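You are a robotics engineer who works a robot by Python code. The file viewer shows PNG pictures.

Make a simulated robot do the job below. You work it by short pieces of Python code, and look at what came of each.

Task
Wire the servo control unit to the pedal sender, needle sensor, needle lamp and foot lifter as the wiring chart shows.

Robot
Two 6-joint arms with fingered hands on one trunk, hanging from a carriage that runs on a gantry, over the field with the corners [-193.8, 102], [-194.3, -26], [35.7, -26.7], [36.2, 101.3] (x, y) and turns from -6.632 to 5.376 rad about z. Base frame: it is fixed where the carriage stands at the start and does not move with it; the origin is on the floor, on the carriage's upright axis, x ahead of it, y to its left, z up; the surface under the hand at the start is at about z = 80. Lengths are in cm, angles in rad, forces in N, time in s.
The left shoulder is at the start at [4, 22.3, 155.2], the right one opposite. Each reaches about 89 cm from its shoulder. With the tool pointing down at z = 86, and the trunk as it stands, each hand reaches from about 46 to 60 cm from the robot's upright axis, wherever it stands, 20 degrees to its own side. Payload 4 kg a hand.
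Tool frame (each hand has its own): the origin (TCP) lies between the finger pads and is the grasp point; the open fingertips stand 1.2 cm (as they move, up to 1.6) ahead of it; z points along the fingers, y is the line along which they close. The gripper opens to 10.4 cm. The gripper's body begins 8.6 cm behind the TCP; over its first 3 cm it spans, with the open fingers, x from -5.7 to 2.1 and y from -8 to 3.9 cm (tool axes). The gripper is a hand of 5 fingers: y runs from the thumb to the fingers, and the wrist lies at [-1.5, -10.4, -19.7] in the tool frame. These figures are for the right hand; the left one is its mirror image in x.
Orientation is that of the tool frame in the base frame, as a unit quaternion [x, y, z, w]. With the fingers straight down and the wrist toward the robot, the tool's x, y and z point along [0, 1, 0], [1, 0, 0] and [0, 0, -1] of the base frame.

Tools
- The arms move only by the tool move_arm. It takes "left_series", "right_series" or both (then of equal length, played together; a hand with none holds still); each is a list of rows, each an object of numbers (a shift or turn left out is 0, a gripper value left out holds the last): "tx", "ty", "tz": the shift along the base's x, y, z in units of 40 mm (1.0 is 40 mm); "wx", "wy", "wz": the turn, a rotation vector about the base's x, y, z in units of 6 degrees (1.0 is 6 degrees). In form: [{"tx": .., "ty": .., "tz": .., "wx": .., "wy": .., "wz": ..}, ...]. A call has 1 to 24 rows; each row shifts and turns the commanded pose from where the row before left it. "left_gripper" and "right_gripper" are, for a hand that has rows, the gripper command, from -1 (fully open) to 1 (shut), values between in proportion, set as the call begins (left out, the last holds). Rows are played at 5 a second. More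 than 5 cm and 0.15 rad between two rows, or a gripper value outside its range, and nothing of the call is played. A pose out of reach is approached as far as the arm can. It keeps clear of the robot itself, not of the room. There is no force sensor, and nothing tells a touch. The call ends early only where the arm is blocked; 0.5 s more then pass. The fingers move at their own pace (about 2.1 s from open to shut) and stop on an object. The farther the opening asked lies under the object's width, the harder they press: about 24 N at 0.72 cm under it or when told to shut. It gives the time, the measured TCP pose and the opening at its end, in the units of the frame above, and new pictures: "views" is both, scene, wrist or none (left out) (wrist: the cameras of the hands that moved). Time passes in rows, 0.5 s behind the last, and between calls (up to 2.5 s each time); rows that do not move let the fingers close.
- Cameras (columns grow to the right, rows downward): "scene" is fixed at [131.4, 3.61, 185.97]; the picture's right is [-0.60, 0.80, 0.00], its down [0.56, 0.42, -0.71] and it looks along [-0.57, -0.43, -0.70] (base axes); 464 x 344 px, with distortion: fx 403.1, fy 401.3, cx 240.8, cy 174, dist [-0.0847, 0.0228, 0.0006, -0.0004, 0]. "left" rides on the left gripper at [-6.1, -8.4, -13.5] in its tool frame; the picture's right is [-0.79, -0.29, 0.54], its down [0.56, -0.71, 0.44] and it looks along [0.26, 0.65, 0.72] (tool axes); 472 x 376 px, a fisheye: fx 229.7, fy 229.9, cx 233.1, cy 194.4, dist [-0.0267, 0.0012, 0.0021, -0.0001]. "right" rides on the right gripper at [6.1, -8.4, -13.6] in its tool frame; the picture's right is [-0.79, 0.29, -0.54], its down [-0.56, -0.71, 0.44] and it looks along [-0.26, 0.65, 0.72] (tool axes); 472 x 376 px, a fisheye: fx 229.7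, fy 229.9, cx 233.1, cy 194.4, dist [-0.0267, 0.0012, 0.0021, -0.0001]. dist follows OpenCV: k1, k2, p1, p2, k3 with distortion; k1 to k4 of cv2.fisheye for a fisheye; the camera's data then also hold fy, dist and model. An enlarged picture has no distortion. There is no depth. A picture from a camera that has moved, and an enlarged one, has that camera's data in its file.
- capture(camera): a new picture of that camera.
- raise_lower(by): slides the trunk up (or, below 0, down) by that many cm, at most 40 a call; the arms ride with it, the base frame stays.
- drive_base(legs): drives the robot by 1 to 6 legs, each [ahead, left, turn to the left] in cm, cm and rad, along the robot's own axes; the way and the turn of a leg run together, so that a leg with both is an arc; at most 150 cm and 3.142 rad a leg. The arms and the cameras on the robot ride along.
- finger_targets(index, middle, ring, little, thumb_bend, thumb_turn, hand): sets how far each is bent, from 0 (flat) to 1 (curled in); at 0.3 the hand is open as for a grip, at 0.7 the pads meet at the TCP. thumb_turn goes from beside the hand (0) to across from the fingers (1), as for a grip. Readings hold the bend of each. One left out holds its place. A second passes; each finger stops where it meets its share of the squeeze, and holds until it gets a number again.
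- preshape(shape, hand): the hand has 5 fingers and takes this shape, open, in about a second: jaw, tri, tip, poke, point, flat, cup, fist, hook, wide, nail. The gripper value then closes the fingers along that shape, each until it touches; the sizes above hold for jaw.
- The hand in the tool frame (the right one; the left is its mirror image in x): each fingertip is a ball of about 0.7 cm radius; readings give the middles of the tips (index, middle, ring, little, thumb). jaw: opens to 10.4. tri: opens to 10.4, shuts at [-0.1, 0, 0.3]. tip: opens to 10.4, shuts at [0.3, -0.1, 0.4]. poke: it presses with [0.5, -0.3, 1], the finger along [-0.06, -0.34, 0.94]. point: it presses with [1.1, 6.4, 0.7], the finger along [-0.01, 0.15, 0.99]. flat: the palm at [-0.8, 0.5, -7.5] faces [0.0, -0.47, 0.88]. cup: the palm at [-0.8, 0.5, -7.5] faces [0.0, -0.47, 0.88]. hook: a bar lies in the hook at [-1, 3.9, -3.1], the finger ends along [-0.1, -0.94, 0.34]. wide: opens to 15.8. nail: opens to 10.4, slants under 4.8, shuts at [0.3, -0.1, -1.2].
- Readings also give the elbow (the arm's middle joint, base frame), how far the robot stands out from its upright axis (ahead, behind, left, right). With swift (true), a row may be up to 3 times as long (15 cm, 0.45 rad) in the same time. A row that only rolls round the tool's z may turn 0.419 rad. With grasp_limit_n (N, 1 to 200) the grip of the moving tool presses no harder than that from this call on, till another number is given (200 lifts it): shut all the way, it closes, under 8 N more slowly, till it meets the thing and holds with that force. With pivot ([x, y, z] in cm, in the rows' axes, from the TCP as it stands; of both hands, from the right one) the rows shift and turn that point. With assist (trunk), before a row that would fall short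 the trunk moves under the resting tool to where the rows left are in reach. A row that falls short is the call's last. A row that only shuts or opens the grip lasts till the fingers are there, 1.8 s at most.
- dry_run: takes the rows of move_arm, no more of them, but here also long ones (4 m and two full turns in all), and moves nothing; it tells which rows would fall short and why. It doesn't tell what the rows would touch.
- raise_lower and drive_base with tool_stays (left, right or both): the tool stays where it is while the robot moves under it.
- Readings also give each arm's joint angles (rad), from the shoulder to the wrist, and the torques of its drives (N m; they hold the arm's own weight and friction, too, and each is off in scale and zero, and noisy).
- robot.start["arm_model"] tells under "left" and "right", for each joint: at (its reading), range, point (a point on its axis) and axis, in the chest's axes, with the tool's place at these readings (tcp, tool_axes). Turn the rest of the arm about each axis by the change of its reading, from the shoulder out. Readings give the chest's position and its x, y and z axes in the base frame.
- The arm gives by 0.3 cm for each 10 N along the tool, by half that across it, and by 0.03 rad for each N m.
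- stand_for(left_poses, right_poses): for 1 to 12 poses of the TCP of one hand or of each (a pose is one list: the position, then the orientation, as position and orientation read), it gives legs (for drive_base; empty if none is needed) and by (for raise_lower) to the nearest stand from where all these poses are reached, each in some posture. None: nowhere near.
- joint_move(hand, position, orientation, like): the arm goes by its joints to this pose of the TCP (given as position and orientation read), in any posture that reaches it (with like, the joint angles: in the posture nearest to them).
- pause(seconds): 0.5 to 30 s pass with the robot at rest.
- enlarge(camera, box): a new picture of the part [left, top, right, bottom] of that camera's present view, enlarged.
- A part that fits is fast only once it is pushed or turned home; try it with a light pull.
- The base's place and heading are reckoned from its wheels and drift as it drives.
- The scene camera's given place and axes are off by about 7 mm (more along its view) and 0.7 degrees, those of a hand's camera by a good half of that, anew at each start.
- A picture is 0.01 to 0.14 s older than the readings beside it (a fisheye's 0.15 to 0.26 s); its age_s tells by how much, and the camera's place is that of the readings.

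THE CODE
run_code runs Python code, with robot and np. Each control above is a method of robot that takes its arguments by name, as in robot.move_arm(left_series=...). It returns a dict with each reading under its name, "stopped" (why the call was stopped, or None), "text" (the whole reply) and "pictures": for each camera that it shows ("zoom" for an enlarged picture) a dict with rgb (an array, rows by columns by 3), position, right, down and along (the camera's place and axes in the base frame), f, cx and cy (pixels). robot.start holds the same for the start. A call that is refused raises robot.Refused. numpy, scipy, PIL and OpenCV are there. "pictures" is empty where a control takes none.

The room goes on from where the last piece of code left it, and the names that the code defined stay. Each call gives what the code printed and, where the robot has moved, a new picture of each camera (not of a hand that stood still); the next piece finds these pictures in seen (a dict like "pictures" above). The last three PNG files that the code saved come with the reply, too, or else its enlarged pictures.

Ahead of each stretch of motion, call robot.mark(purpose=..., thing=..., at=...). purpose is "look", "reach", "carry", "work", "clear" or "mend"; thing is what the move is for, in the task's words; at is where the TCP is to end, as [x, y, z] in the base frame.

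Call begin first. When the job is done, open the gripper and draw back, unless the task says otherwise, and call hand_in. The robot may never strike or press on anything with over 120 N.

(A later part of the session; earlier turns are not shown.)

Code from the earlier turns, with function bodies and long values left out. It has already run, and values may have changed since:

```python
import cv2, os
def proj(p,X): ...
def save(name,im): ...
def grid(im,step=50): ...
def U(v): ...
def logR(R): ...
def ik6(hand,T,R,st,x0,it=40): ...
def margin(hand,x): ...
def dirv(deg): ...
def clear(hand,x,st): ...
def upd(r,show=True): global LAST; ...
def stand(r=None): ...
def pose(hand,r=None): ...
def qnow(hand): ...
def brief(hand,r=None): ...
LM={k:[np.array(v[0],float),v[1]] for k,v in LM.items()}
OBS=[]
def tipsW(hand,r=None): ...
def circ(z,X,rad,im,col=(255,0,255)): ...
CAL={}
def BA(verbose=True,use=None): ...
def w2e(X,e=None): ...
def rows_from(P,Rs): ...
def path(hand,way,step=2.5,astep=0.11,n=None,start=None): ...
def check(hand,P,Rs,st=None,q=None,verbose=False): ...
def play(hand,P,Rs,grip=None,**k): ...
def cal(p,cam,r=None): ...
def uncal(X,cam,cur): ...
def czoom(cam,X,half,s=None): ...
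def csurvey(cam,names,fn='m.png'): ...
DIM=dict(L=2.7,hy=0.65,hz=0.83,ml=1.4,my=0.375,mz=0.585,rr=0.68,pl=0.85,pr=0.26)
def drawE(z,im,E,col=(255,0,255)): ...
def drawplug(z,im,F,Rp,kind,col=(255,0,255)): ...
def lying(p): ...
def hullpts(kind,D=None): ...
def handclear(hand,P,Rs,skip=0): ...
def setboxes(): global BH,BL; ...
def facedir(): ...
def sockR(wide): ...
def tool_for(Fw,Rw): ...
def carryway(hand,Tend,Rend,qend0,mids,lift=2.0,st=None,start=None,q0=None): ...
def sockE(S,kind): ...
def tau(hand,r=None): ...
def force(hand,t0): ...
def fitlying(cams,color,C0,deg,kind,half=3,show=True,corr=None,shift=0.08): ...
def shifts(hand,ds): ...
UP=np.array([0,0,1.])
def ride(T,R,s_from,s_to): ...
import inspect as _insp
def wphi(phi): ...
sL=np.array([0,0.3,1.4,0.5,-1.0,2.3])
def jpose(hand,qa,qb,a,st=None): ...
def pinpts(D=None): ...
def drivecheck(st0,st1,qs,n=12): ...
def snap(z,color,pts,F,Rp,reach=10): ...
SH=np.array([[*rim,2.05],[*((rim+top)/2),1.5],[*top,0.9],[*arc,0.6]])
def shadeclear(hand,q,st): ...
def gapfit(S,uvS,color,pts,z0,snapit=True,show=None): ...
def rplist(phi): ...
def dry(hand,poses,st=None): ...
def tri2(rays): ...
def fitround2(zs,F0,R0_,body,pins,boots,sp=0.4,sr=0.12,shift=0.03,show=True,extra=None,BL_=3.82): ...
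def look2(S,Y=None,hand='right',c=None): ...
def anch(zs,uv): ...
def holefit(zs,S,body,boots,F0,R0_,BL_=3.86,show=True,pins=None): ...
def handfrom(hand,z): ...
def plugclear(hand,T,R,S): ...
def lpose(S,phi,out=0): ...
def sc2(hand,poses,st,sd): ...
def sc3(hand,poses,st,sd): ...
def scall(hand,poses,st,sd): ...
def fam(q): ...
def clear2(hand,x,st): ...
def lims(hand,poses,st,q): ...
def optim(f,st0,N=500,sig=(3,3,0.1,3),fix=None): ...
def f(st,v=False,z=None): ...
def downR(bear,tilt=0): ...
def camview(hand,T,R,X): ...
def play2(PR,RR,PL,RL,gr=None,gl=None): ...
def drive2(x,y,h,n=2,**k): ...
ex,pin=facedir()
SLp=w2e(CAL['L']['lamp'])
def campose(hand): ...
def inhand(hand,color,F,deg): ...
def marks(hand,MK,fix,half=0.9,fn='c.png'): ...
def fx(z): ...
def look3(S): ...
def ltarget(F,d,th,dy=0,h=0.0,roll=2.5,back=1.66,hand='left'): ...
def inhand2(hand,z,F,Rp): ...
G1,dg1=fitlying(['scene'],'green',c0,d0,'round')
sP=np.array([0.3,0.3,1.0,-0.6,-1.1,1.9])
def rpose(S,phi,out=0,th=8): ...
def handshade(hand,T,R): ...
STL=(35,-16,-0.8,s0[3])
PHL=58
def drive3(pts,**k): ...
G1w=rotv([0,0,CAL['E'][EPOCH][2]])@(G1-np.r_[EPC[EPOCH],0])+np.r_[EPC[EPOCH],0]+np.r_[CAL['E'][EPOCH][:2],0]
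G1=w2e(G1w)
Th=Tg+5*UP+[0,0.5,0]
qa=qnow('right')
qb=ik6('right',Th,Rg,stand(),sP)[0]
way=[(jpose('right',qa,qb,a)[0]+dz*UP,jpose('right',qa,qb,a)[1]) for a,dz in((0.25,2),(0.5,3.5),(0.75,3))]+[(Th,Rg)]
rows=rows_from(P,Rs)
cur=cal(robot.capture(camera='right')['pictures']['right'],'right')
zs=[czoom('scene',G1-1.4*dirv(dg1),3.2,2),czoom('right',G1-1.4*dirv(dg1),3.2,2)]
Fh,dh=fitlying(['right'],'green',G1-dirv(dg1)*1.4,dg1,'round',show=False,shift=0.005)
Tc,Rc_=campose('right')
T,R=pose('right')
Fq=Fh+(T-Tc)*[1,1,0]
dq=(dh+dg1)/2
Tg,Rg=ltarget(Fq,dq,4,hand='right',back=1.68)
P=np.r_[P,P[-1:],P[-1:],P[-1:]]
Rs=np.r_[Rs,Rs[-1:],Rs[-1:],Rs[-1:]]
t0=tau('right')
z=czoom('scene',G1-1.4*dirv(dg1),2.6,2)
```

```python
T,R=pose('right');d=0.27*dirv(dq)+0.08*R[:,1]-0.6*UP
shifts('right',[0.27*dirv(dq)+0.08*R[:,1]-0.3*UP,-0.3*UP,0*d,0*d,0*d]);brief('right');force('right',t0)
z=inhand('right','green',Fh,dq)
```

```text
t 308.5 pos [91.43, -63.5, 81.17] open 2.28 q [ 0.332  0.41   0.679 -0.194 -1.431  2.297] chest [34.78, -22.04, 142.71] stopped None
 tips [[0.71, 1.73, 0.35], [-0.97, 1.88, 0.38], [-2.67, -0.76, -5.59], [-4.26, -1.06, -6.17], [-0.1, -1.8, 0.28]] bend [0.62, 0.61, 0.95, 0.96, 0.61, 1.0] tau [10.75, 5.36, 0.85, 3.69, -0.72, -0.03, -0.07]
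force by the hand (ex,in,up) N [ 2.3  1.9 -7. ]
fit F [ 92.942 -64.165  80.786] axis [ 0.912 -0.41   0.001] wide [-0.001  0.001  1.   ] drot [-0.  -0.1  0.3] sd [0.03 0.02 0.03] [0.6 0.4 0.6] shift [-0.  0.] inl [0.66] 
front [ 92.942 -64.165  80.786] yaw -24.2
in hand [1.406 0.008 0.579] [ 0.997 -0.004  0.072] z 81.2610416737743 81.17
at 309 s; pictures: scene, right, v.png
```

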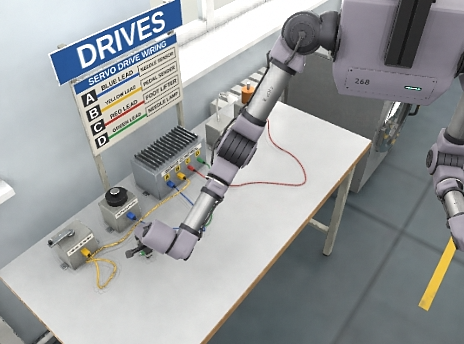

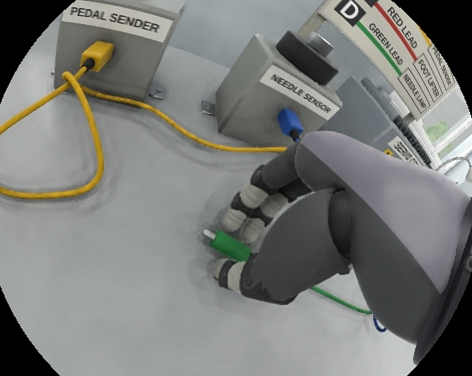

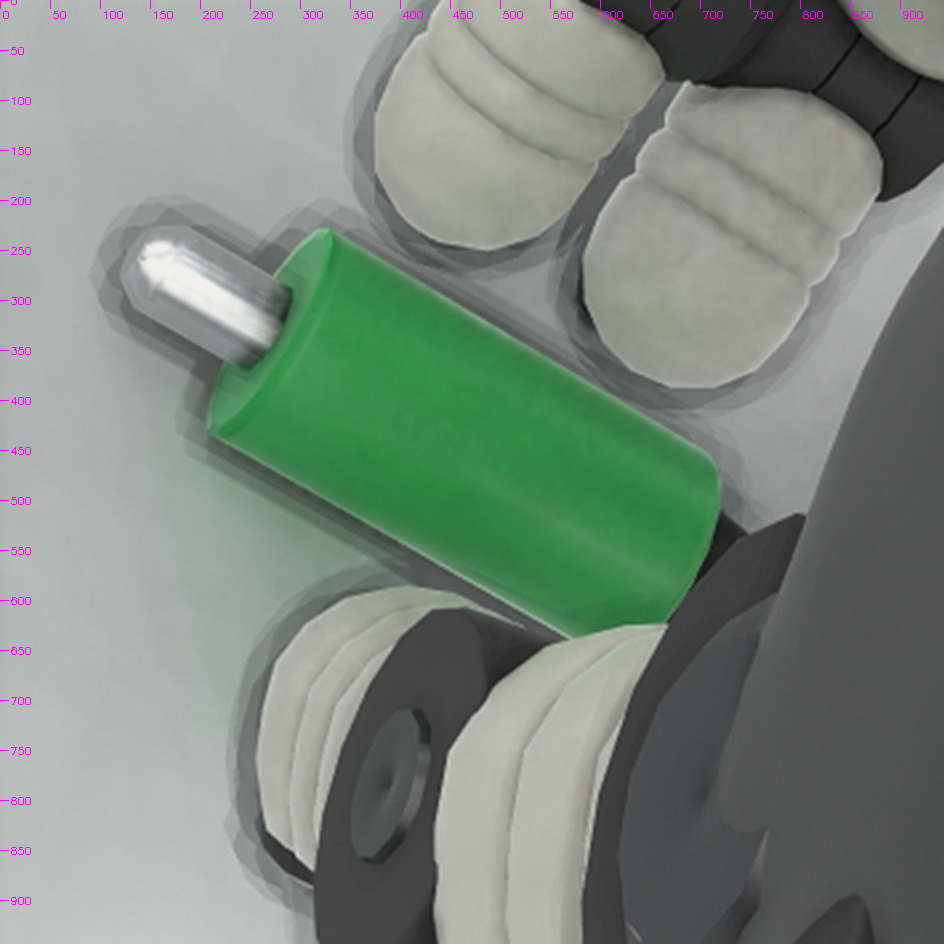

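```python
shifts('right',[-0.24*dirv(dq)+0.04*UP])
upd(robot.move_arm(right_series=[{}],right_gripper=1.0,grasp_limit_n=8))
upd(robot.pause(seconds=0.5))
brief('right');force('right',t0)
z=czoom('right',Fh-dirv(dq)*1.4,2.6,2);save('a.png',grid(z['rgb']));zg0=z;Tc0,Rc0=campose('right')
robot.mark(purpose='carry',thing='second green plug to the needle lamp',at=rpose(SLp,PHL)[0].round(1).tolist())
shifts('right',[(0,0,0.6),(0,0,0.8),(0,0,0.8)])
brief('right');T,R=pose('right')
z=czoom('right',T+0.2*dirv(dq),2.6,2);save('b.png',grid(z['rgb']));zg1=z
```

```text
t 311.0 pos [91.51, -63.48, 81.33] open 0.29 q [ 0.321  0.41   0.698 -0.192 -1.44   2.3  ] chest [34.81, -22.03, 142.71] stopped None
 tips [[0.64, 0.9, 0.43], [-0.96, 0.97, 0.38], [-2.57, -0.75, -6.08], [-4.23, -0.95, -6.58], [0.06, -1.33, 0.39]] bend [0.68, 0.68, 0.99, 1.0, 0.69, 1.0] tau [10.25, 4.71, 0.85, 2.64, -0.66, -0.71, -0.12]
force by the hand (ex,in,up) N [-0.7  0.8 -5.3]
t 312.1 pos [91.12, -63.49, 83.35] open 0.29 q [ 0.264  0.431  0.846 -0.159 -1.539  2.283] chest [34.77, -22.03, 142.71] stopped None
 tips [[0.64, 0.9, 0.43], [-0.96, 0.97, 0.38], [-2.74, -0.53, -6.5], [-4.26, -0.82, -7.02], [0.06, -1.33, 0.39]] bend [0.67, 0.69, 1.0, 1.0, 0.69, 1.0] tau [11.94, 6.39, 0.85, 4.54, -1.34, -0.76, -0.08]
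at 312 s; pictures: scene, right, a.png, b.png
```

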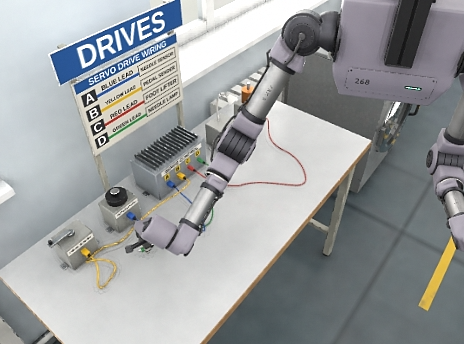

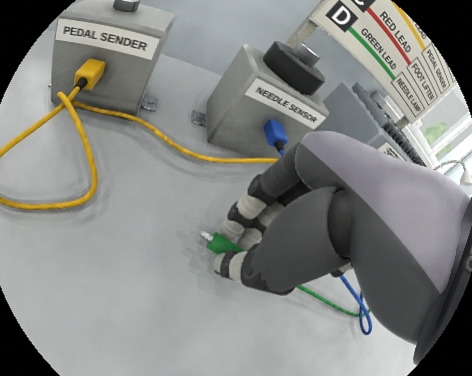

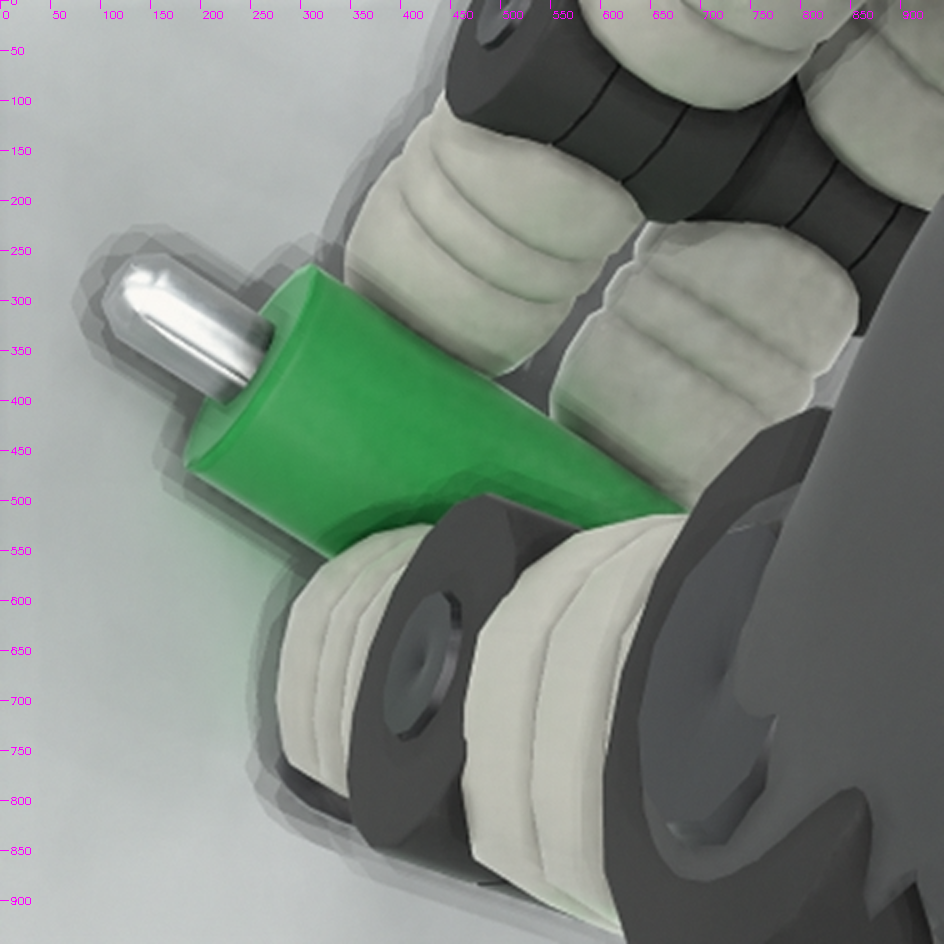

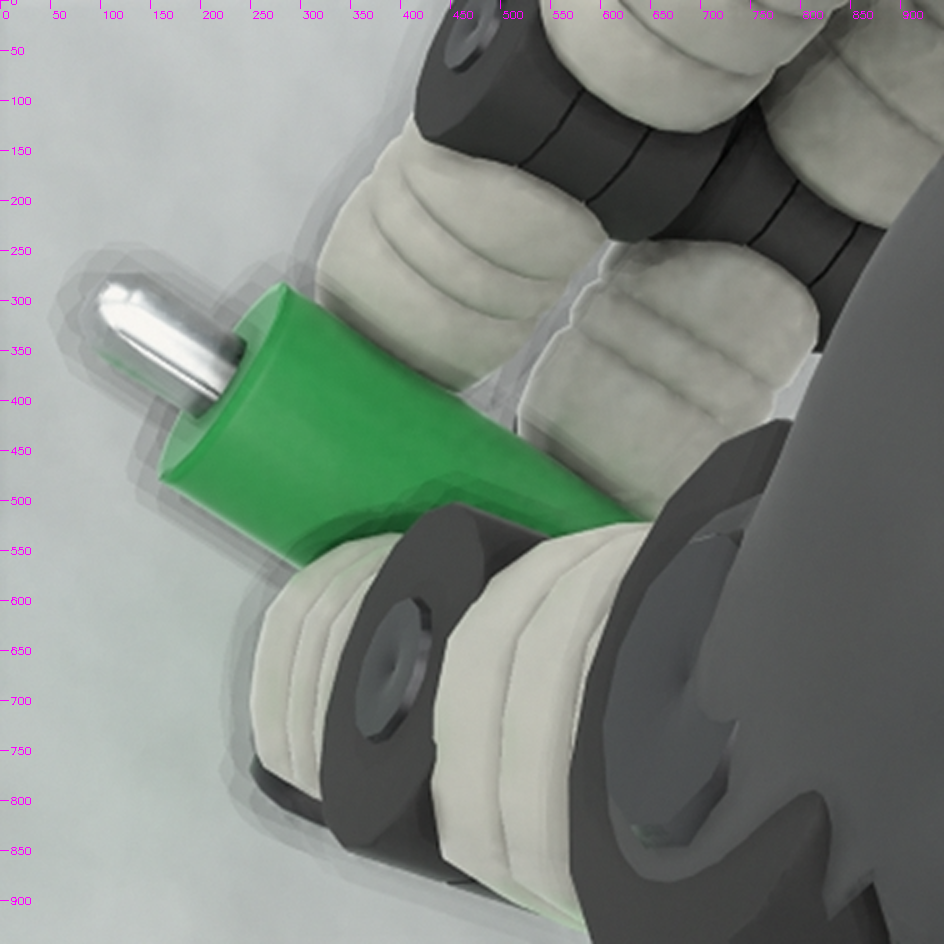

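```python
brief('right');print(stand())
s=robot.capture(camera='scene')['pictures']['scene'];r=robot.capture(camera='right')['pictures']['right']
save('a.png',cv2.resize(s['rgb'],None,fx=2,fy=2,interpolation=cv2.INTER_CUBIC));save('b.png',cv2.resize(r['rgb'],None,fx=2,fy=2,interpolation=cv2.INTER_CUBIC))
```

```text
t 312.1 pos [91.12, -63.49, 83.35] open 0.29 q [ 0.264  0.431  0.846 -0.159 -1.539  2.283] chest [34.77, -22.03, 142.71] stopped None
 tips [[0.64, 0.9, 0.43], [-0.96, 0.97, 0.38], [-2.74, -0.53, -6.5], [-4.26, -0.82, -7.02], [0.06, -1.33, 0.39]] bend [0.67, 0.69, 1.0, 1.0, 0.69, 1.0] tau [11.94, 6.39, 0.85, 4.54, -1.34, -0.76, -0.08]
(34.77, -22.03, 0.4304592090825215, 142.71)
at 312 s; pictures: a.png, b.png
```

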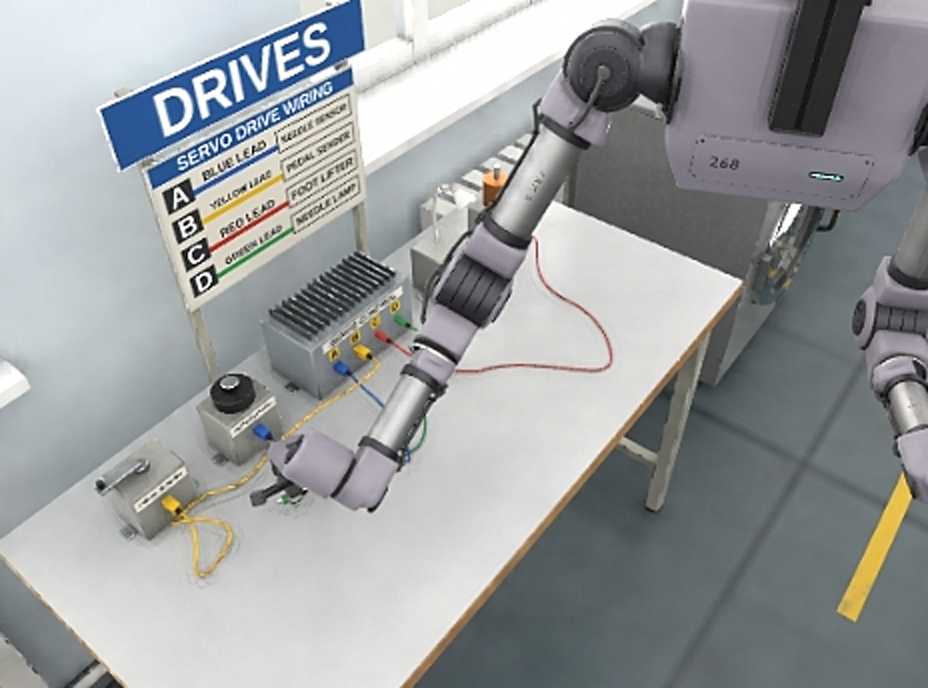

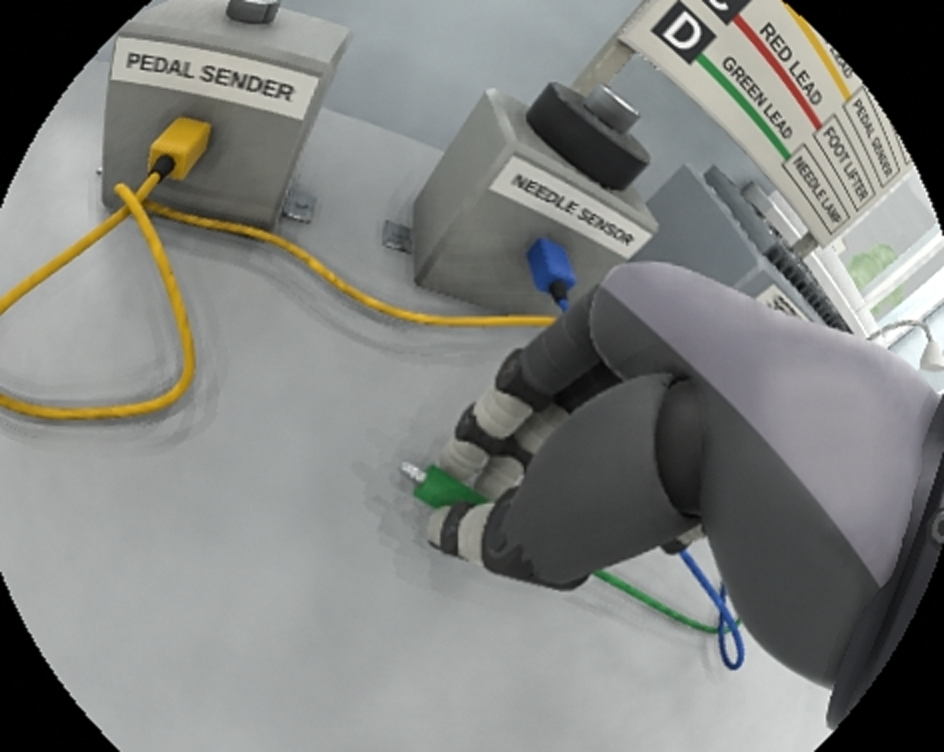

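```python
z=czoom('scene',np.array([72,-58,81.]),20);save('a.png',grid(z['rgb']))
z2=robot.enlarge(camera='right',box=[290,240,400,350])['pictures']['zoom'];save('b.png',z2['rgb'])
print(z['rgb'].shape)
print('STL',STL,'PHL',PHL,'sL',sL,'ex',ex,'pin',pin,'SLp',w2e(CAL['L']['lamp']),'D',w2e(CAL['L']['D']))
print(SH)
```

```text
(348, 464, 3)
STL (35, -16, -0.8, 142.95) PHL 58 sL [ 0.   0.3  1.4  0.5 -1.   2.3] ex [ 1.    -0.003  0.   ] pin [-0.003 -1.     0.   ] SLp [ 34.572 -75.719  85.437] D [ 52.771 -75.786  85.436]
[[ 34.571 -73.093 101.767   2.05 ]
 [ 34.571 -74.406 102.69    1.5  ]
 [ 34.571 -75.719 103.613   0.9  ]
 [ 34.571 -78.413 103.774   0.6  ]]
at 312 s; pictures: a.png, b.png
```

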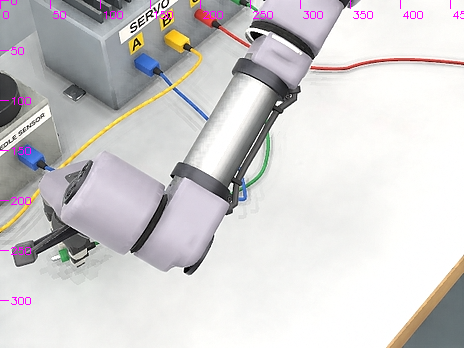

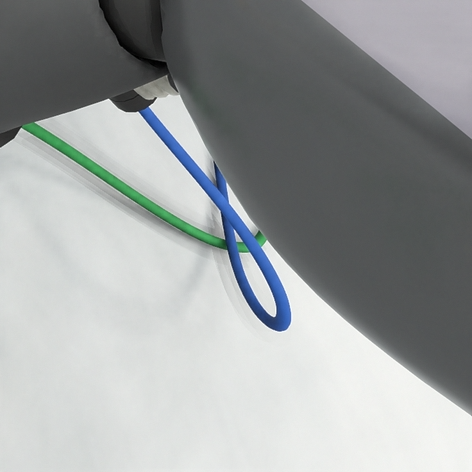

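```python
HF=np.array([1.45,-0.2,0.58]);a=U([0.995,0.045,0.07]);w=U(np.array([0,0,-1.])-a*(a@[0,0,-1.]));HR=np.c_[a,np.cross(w,a),w]
SLp=w2e(CAL['L']['lamp']);st0=stand();STL=(35,-16,-0.8,st0[3])
for gap in (8,3.4,0.3,-0.92,-2.5):
    Tl,Rl=tool_for(SLp-pin*(gap+0.92),sockR(-wphi(PHL)));q,s=ik6('right',Tl,Rl,STL,sL)
    print(gap,Tl,q,round(s,1),margin('right',q),clear('right',q,STL),shadeclear('right',q,STL),handshade('right',Tl,Rl))
Tr=np.array([34,-61,89.]);q,s=ik6('right',Tr,Rl,STL,sL);print(q,s,margin('right',q),shadeclear('right',q,STL))
Trd,Rrd=ride(Tr,Rl,STL,st0);print(Trd,Rrd)
T,R=pose('right');print(R, np.degrees(np.linalg.norm(logR(Rrd@R.T))))
way=carryway('right',Trd,Rrd,q,[(0.25,(89.5,-56,84.3)),(0.55,(85,-46,85.5))],lift=0.3)[1:]
P,Rs=path('right',way,step=2.2,astep=0.1);check('right',P,Rs,verbose=True);print(handclear('right',P,Rs))
print(robot.dry_run(right_series=rows_from(P,Rs))['text'][:600])
drivecheck(st0,STL,{'right':q,'left':qnow('left')})
```

```text
8 [ 34.055 -65.321  85.465] [-0.425  0.446  1.868  0.586 -1.082  2.437] 8.6 0.5645315843711232 (np.float64(6.649010323246499), 'shade', np.int64(17)) (4.7, 18) 5.5
3.4 [ 34.042 -69.921  85.465] [-0.32   0.508  1.758  0.677 -1.087  2.397] 8.6 0.6052322598991751 (np.float64(3.7467284803185814), 'shade', np.int64(17)) (4.3, 18) 5.1
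0.3 [ 34.034 -73.021  85.465] [-0.242  0.537  1.67   0.731 -1.094  2.352] 8.6 0.6495828201666294 (np.float64(2.2909478176998164), 'shade', np.int64(15)) (4.0, 17) 4.6
-0.92 [ 34.03  -74.241  85.465] [-0.209  0.545  1.632  0.75  -1.097  2.332] 8.6 0.6704285299416815 (np.float64(1.3210719493986298), 'shade', np.int64(15)) (3.5, 15) 4.6
-2.5 [ 34.026 -75.821  85.465] [-0.165  0.554  1.58   0.773 -1.103  2.302] 8.5 0.7001151872880356 (np.float64(0.28015700146322065), 'shade', np.int64(15)) (2.5, 15) 4.9
[-0.553  0.433  2.075  0.509 -1.136  2.533] 7.907570490002823 0.43809290076290397 (7.3, 18)
[ 76.855 -37.994  89.   ] [[ 0.926 -0.137  0.351]
 [-0.369 -0.516  0.773]
 [ 0.075 -0.846 -0.529]]
[[ 0.91  -0.412  0.048]
 [-0.408 -0.91  -0.074]
 [ 0.074  0.048 -0.996]] 60.94580480925655
[ 91.1 -63.5  83.4] [ 0.256  0.435  0.862 -0.156 -1.546  2.28 ] 6.4 (np.float64(13.727531703352778), 'table', np.int64(17))
[ 91.  -62.4  83.5] [ 0.214  0.433  0.95  -0.127 -1.565  2.289] 7.2 (np.float64(14.115247901584066), 'table', np.int64(17))
[ 90.7 -61.   83.7] [ 0.169  0.431  1.044 -0.096 -1.58   2.301] 7.9 (np.float64(14.541609486724479), 'table', np.int64(17))
[ 90.4 -59.6  83.9] [ 0.122  0.428  1.14  -0.065 -1.59   2.317] 8.6 (np.float64(14.98346342680372), 'table', np.int64(17))
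[ 90.  -58.   84.1] [ 0.073  0.423  1.235 -0.035 -1.593  2.336] 9.2 (np.float64(15.41807627735869), 'table', np.int64(17))
[ 89.6 -56.3  84.3] [ 0.025  0.417  1.327 -0.007 -1.588  2.358] 9.6 (np.float64(15.823930927701777), 'table', np.int64(17))
[ 89.  -54.5  84.5] [-0.014  0.409  1.406  0.021 -1.585  2.375] 9.9 (np.float64(16.206500193249664), 'table', np.int64(17))
[ 88.3 -52.6  84.7] [-0.053  0.397  1.482  0.047 -1.579  2.393] 10.0 (np.float64(16.53136724051161), 'table', np.int64(17))
[ 87.5 -50.7  84.8] [-0.092  0.383  1.554  0.068 -1.567  2.409] 9.9 (np.float64(16.802422271543005), 'table', np.int64(17))
[ 86.7 -48.8  85.1] [-0.133  0.367  1.623  0.086 -1.548  2.425] 9.8 (np.float64(17.035435686346883), 'table', np.int64(17))
[ 85.7 -47.1  85.3] [-0.175  0.351  1.688  0.103 -1.524  2.439] 9.7 (np.float64(17.132027682906195), 'shade', np.int64(6))
[ 84.7 -45.5  85.6] [-0.22   0.345  1.752  0.137 -1.494  2.453] 9.4 (np.float64(16.03076574655656), 'shade', np.int64(6))
[ 83.6 -44.   86. ] [-0.27   0.357  1.817  0.208 -1.454  2.473] 9.1 (np.float64(14.637781985350319), 'shade', np.int64(6))
[ 82.4 -42.7  86.5] [-0.322  0.371  1.877  0.274 -1.407  2.492] 8.8 (np.float64(13.291809273636073), 'shade', np.int64(6))
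[ 81.2 -41.4  87. ] [-0.375  0.385  1.931  0.335 -1.354  2.509] 8.6 (np.float64(12.067074633333114), 'shade', np.int64(6))
[ 80.  -40.4  87.5] [-0.425  0.399  1.978  0.388 -1.298  2.521] 8.3 (np.float64(11.027947053013218), 'shade', np.int64(6))
[ 78.8 -39.4  88.1] [-0.473  0.412  2.018  0.435 -1.241  2.529] 8.2 (np.float64(10.215627118473911), 'shade', np.int64(6))
[ 77.8 -38.6  88.6] [-0.516  0.423  2.05   0.476 -1.186  2.533] 8.0 (np.float64(9.638772238937522), 'shade', np.int64(6))
[ 76.9 -38.   89. ] [-0.553  0.432  2.075  0.509 -1.136  2.533] 7.9 (np.float64(9.27321498906659), 'shade', np.int64(6))
rows 18 margin 0.41 sv 6.4 clear 9.3 shade max dq 0.10 end q [-0.553  0.432  2.075  0.509 -1.136  2.533]
[(5.3, 'table', 4), (5.3, 'table', 4), (5.3, 'table', 4), (5.3, 'table', 4), (5.3, 'table', 4), (5.3, 'table', 4), (5.3, 'table', 4), (5.3, 'table', 4), (5.3, 'table', 4), (5.2, 'table', 4), (5.2, 'table', 4), (5.3, 'table', 4), (5.3, 'table', 4), (5.5, 'table', 4), (5.7, 'table', 4), (6.0, 'table', 4), (6.2, 'table', 4), (6.5, 'table', 4), (6.7, 'table', 4)]
every row is in reach
right fingertips at the last pose, as now bent (base frame): [[77.5, -38.3, 87.9], [76.0, -37.7, 87.9], [72.3, -41.7, 92.6], [70.7, -41.3, 93.0], [77.3, -36.8, 89.9]]
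right
   ([77.0, -38.0, 89.0], 9.3, 'shade', 6.8, 'table')
   ([75.0, -42.0, 89.0], 8.8, 'shade', 6.8, 'table')
   ([72.0, -46.0, 89.0], 9.2, 'shade', 6.8, 'table')
   ([69.0, -49.0, 89.0], 10.4, 'shade', 6.8, 'table')
   ([66.0, -52.0, 89.0], 12.5, 'shade', 6.8, 'table')
   ([62.0, -55.0, 89.0], 13.2, 'shade', 6.8, 'table')
   ([58.0, -57.0, 89.0], 9.2, 'shade', 6.8, 'table')
   ([53.0, -59.0, 89.0], 6.1, 'shade', 6.8, 'table')
   ([49.0, -60.0, 89.0], 5.0, 'shade', 5.7, 'shade')
   ([44.0, -61.0, 89.0], 5.5, 'shade', 2.0, 'shade')
   ([39.0, -61.0, 89.0], 7.2, 'shade', 2.5, 'shade')
   ([34.0, -61.0, 89.0], 10.2, 'shade', 6.2, 'shade')
left
   ([52.0, 27.0, 95.0], 34.6, 'table', 54.6, 'table')
   ([58.0, 25.0, 95.0], 35.5, 'table', 53.0, 'table')
   ([63.0, 23.0, 95.0], 36.2, 'table', 50.8, 'table')
   ([67.0, 20.0, 95.0], 36.7, 'table', 48.2, 'table')
   ([72.0, 16.0, 95.0], 37.0, 'table', 45.1, 'table')
   ([75.0, 13.0, 95.0], 37.1, 'table', 41.8, 'table')
   ([79.0, 8.0, 95.0], 35.2, 'table', 38.2, 'table')
   ([82.0, 4.0, 95.0], 33.0, 'table', 34.5, 'table')
   ([84.0, -1.0, 95.0], 31.0, 'table', 30.8, 'table')
   ([85.0, -6.0, 95.0], 29.2, 'table', 27.1, 'table')
   ([86.0, -11.0, 95.0], 27.9, 'table', 23.8, 'table')
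   ([87.0, -16.0, 95.0], 27.0, 'table', 21.1, 'table')
at 312 s; pictures: scene
```

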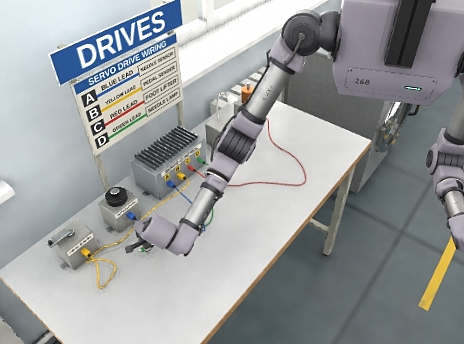

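```python
Tr=np.array([34,-60.3,88.5]);q,s=ik6('right',Tr,Rl,STL,sL);Trd,Rrd=ride(Tr,Rl,STL,st0)
way=carryway('right',Trd,Rrd,q,[(0.25,(89.5,-56,84.3)),(0.55,(85,-46,85.3))],lift=0.3)[1:]
P,Rs=path('right',way,step=2.2,astep=0.1);qe=check('right',P,Rs)
print(robot.dry_run(right_series=rows_from(P,Rs))['text'][:60])
robot.mark(purpose='carry',thing='green lead plug to the needle lamp',at=[34.0,-69.9,85.5])
play('right',P,Rs);brief('right')
z=czoom('scene',np.array([70,-54,81.]),22);save('a.png',grid(z['rgb']))
```

```text
rows 18 margin 0.41 sv 6.4 clear 9.4 shade max dq 0.10 end q [-0.561  0.405  2.07   0.491 -1.131  2.517]
every row is in reach
right fingertips at the last pose, as 
t 316.3 pos [76.38, -37.82, 88.47] open 0.28 q [-0.548  0.401  2.059  0.497 -1.14   2.51 ] chest [34.77, -22.03, 142.71] stopped None
 tips [[0.64, 0.9, 0.43], [-0.95, 0.85, 0.41], [-2.75, -0.38, -6.58], [-4.28, -0.72, -7.02], [0.12, -1.52, 0.37]] bend [0.68, 0.69, 1.0, 1.0, 0.69, 1.0] tau [1.88, 3.12, 1.03, 5.55, -0.73, 0.42, -0.13]
at 316 s; pictures: scene, right, a.png
```

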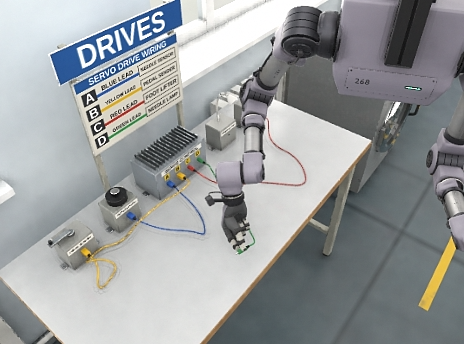

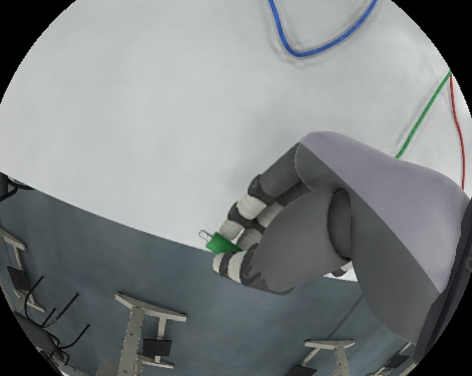

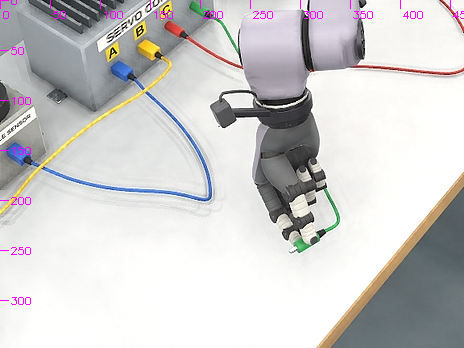

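```python
T,R=campose('right');F=T+R@HF;Rp=R@HR
zs=[czoom('scene',F-1.5*Rp[:,0],3.2,2),czoom('right',F-1.0*Rp[:,0],3.0,2)]
for z,fn in zip(zs,'ab'):
    im=z['rgb'].copy()
    for M in(hullpts('round'),pinpts(DIM)):cv2.polylines(im,[cv2.convexHull(np.round(proj(z,M@Rp.T+F)).astype(np.int32))],True,(255,0,255),1)
    save(fn+'.png',grid(im))
```

```text
at 316 s; pictures: a.png, b.png
```

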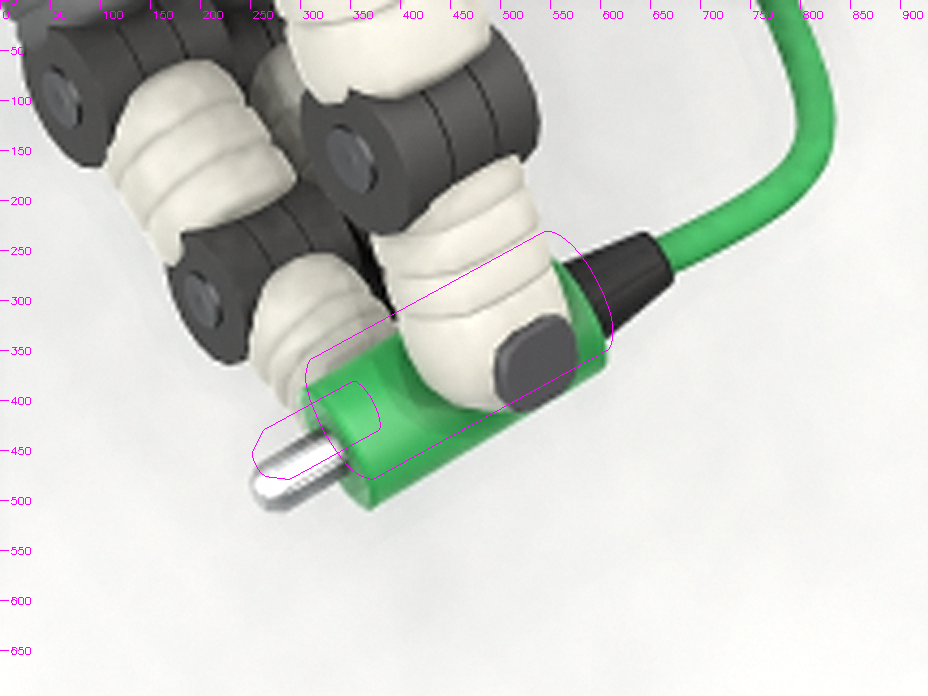

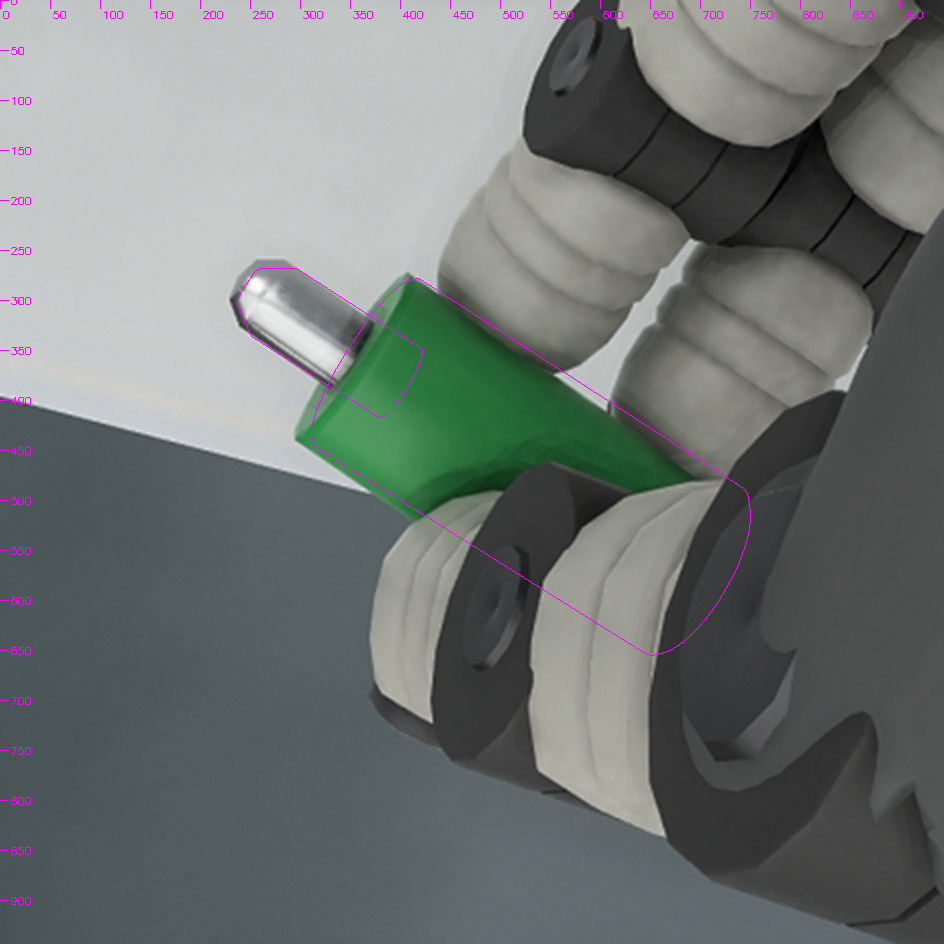

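```python
b0=snap(zs[0],'green',[(400,490),(450,460),(520,420),(580,382),(350,483)],F,Rp)
b1=snap(zs[1],'green',[(425,287),(585,393),(320,456),(360,482),(400,508),(390,290),(310,412)],F,Rp)
Ff,Rf=fitround2(zs,F,Rp,[b0,b1],[[(252,487),(275,511),(290,452),(315,492)],[(230,300),(262,260),(320,280),(280,356),(345,297)]],[(659,252),None],BL_=3.85,shift=0.08)
h=inhand2('right',zs[1],Ff,Rf)
```

```text
F [ 77.999 -37.647  88.251] axis [ 0.938 -0.333 -0.098] sd [0.06 0.06 0.08] [0.3 0.4] res [-1 -1  1  1  0 -1  0 -2 -2  1  0  0  0  1  0  1  1 -2  0  0  1  1  2] boot 3.80 shift [ 0.01  0.12  0.08 -0.02]
in hand [ 1.55 -0.21  0.72] [0.986 0.121 0.117]
at 316 s; pictures: f0.png, f1.png
```

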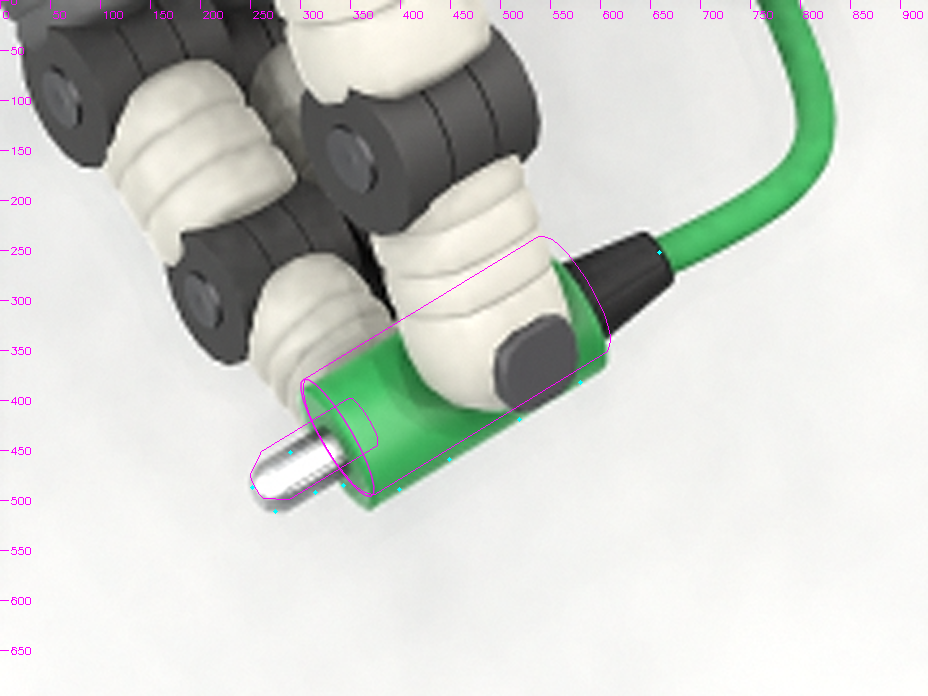

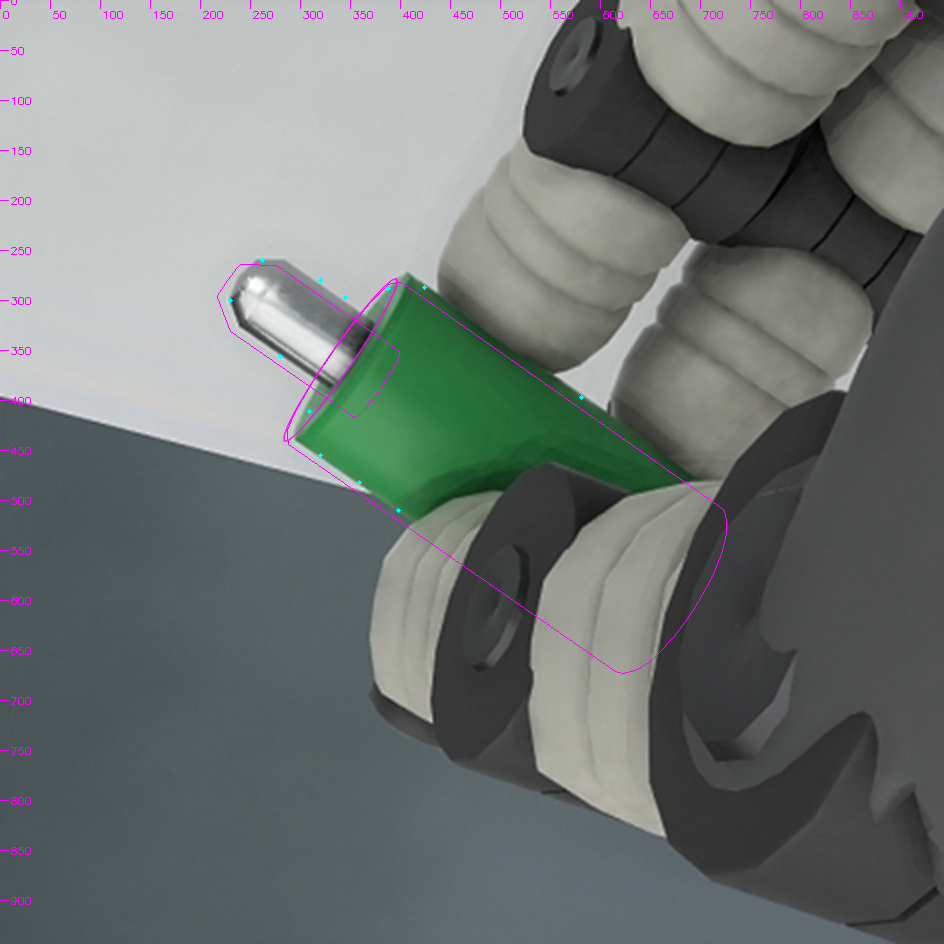

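```python
HF=np.array([1.5,-0.21,0.66]);a=U([0.986,0.11,0.11]);w=U(np.array([0,0,-1.])-a*(a@[0,0,-1.]));HR=np.c_[a,np.cross(w,a),w]
Tl,Rl=tool_for(SLp-pin*(3.4+0.92),sockR(-wphi(PHL)));print(Tl,ik6('right',Tl,Rl,STL,sL))
robot.mark(purpose='carry',thing='green lead plug to the needle lamp',at=[float(x) for x in Tl.round(1)])
r=drive3([STL]);brief('right');print(r['text'][:300])
```

```text
[ 33.97  -69.866  85.381] (array([-0.349,  0.475,  1.772,  0.579, -1.028,  2.399]), np.float64(8.598760622646921))
[[-0.94  6.36 -1.23]]
(34.92, -16.12, -0.7846910499528646, 142.84) [34.74, -16.16, -0.785]
t 319.8 pos [34.87, -60.52, 88.33] open 0.27 q [-0.548  0.4    2.059  0.497 -1.141  2.51 ] chest [34.92, -16.12, 142.84] stopped None
 tips [[0.63, 0.87, 0.4], [-0.95, 0.85, 0.41], [-2.75, -0.38, -6.58], [-4.28, -0.72, -7.02], [-0.01, -1.39, 0.38]] bend [0.68, 0.69, 1.0, 1.0, 0.69, 1.0] tau [1.79, 2.48, 0.89, 5.77, -0.93, 0.34, -0.07]
t: 319.8
left_position: [86.53, -15.67, 94.67]
left_orientation: [0.428, 0.903, -0.044, 0.009]
left_opening: 2.08
left_shape: tri
left_bend: [0.63, 0.63, 0.95, 0.96, 0.62, 1.0]
left_fingertips: [[-0.78, 1.54, 0.24], [1.1, 1.68, 0.42], [2.6, -0.66, -5.53], [4.19, -0.96, -6.15], [0.02, -1.84, 0.35]]
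l
at 320 s; pictures: scene, right, left
```

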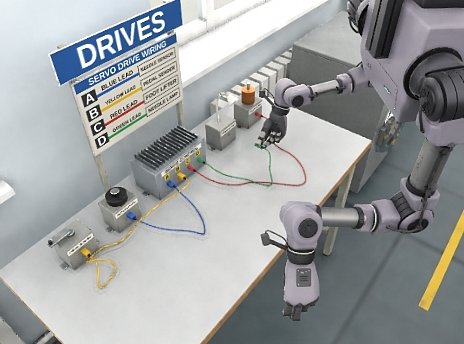

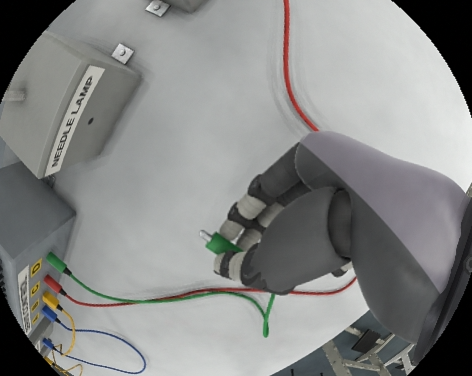

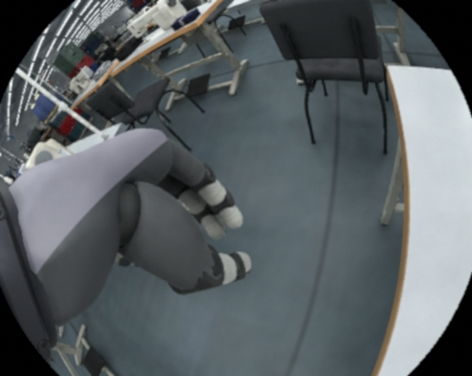

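```python
print(list(LM.keys()))
v=csurvey('right',['lamp','lA','lB','lC','lD']);print(v,[o['n'] for o in OBS if o['v']==v])
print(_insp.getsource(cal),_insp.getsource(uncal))
```

```text
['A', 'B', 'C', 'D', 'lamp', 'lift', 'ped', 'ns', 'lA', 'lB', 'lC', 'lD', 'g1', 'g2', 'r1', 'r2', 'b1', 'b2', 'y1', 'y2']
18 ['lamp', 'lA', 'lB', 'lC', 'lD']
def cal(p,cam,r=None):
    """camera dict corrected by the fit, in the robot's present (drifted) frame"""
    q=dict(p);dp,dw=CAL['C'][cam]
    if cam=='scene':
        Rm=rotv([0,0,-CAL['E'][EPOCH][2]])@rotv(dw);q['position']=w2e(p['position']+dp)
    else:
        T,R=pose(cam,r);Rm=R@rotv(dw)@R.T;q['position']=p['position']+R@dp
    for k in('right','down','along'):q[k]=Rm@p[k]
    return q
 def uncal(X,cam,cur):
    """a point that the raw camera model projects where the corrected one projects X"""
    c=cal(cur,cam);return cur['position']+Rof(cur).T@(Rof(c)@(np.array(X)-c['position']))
at 320 s; pictures: m.png
```

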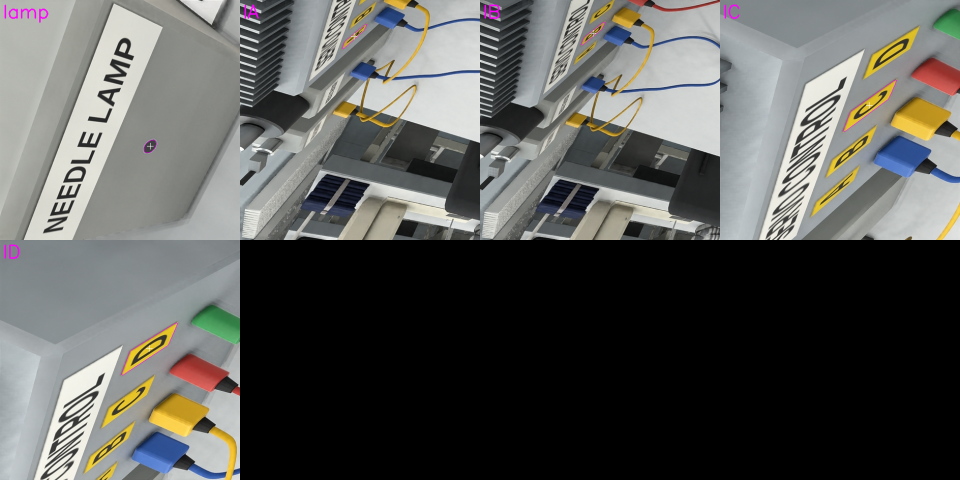

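```python
old=SLp.copy();BA(1);setboxes();ex,pin=facedir();SLp=w2e(CAL['L']['lamp']);SH[:,:3]+=SLp-old;print(SLp,ex,pin,SLp-old)
T,R=campose('right');F=T+R@HF;Rp=R@HR
zs=[czoom('scene',F-1.5*Rp[:,0],3.2,2),czoom('right',F-1.0*Rp[:,0],3.0,2)]
for z,fn in zip(zs,'ab'):
    im=z['rgb'].copy()
    for M in(hullpts('round'),pinpts(DIM)):cv2.polylines(im,[cv2.convexHull(np.round(proj(z,M@Rp.T+F)).astype(np.int32))],True,(255,0,255),1)
    save(fn+'.png',grid(im))
z=czoom('scene',SLp,7,2);im=z['rgb'].copy();drawE(z,im,sockE(SLp,'round'),(0,255,0));save('c.png',grid(im))
```

```text
cost 53.6 worst [(3, 'tip4', 0.207), (1, 'tip4', 0.17), (17, 'tip4', 0.163), (0, 'tip0', 0.153), (0, 'g2', 0.129), (0, 'g1', 0.123), (1, 'tip0', 0.094), (0, 'tip4', 0.087)]
scene [-0.122 -0.248 -0.616] [-0.055  0.611  0.276] sd [0.259 0.372 0.25 ] [0.109 0.073 0.171]
right [-0.109  0.802  0.732] [ 0.364  0.078 -0.233] sd [0.043 0.054 0.057] [0.063 0.053 0.094]
left [-0.109  0.089  0.62 ] [-0.12  -0.147 -0.48 ] sd [0.121 0.097 0.106] [0.241 0.249 0.188]
drift [-0.338 -0.163  0.005] sd [0.225 0.183 0.004]
table 80.15 +- 0.06 socket z 85.44
[ 34.668 -75.538  85.435] [ 1.    -0.006  0.   ] [-0.006 -1.     0.   ] [ 0.096  0.181 -0.003]
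at 320 s; pictures: a.png, b.png, c.png
```

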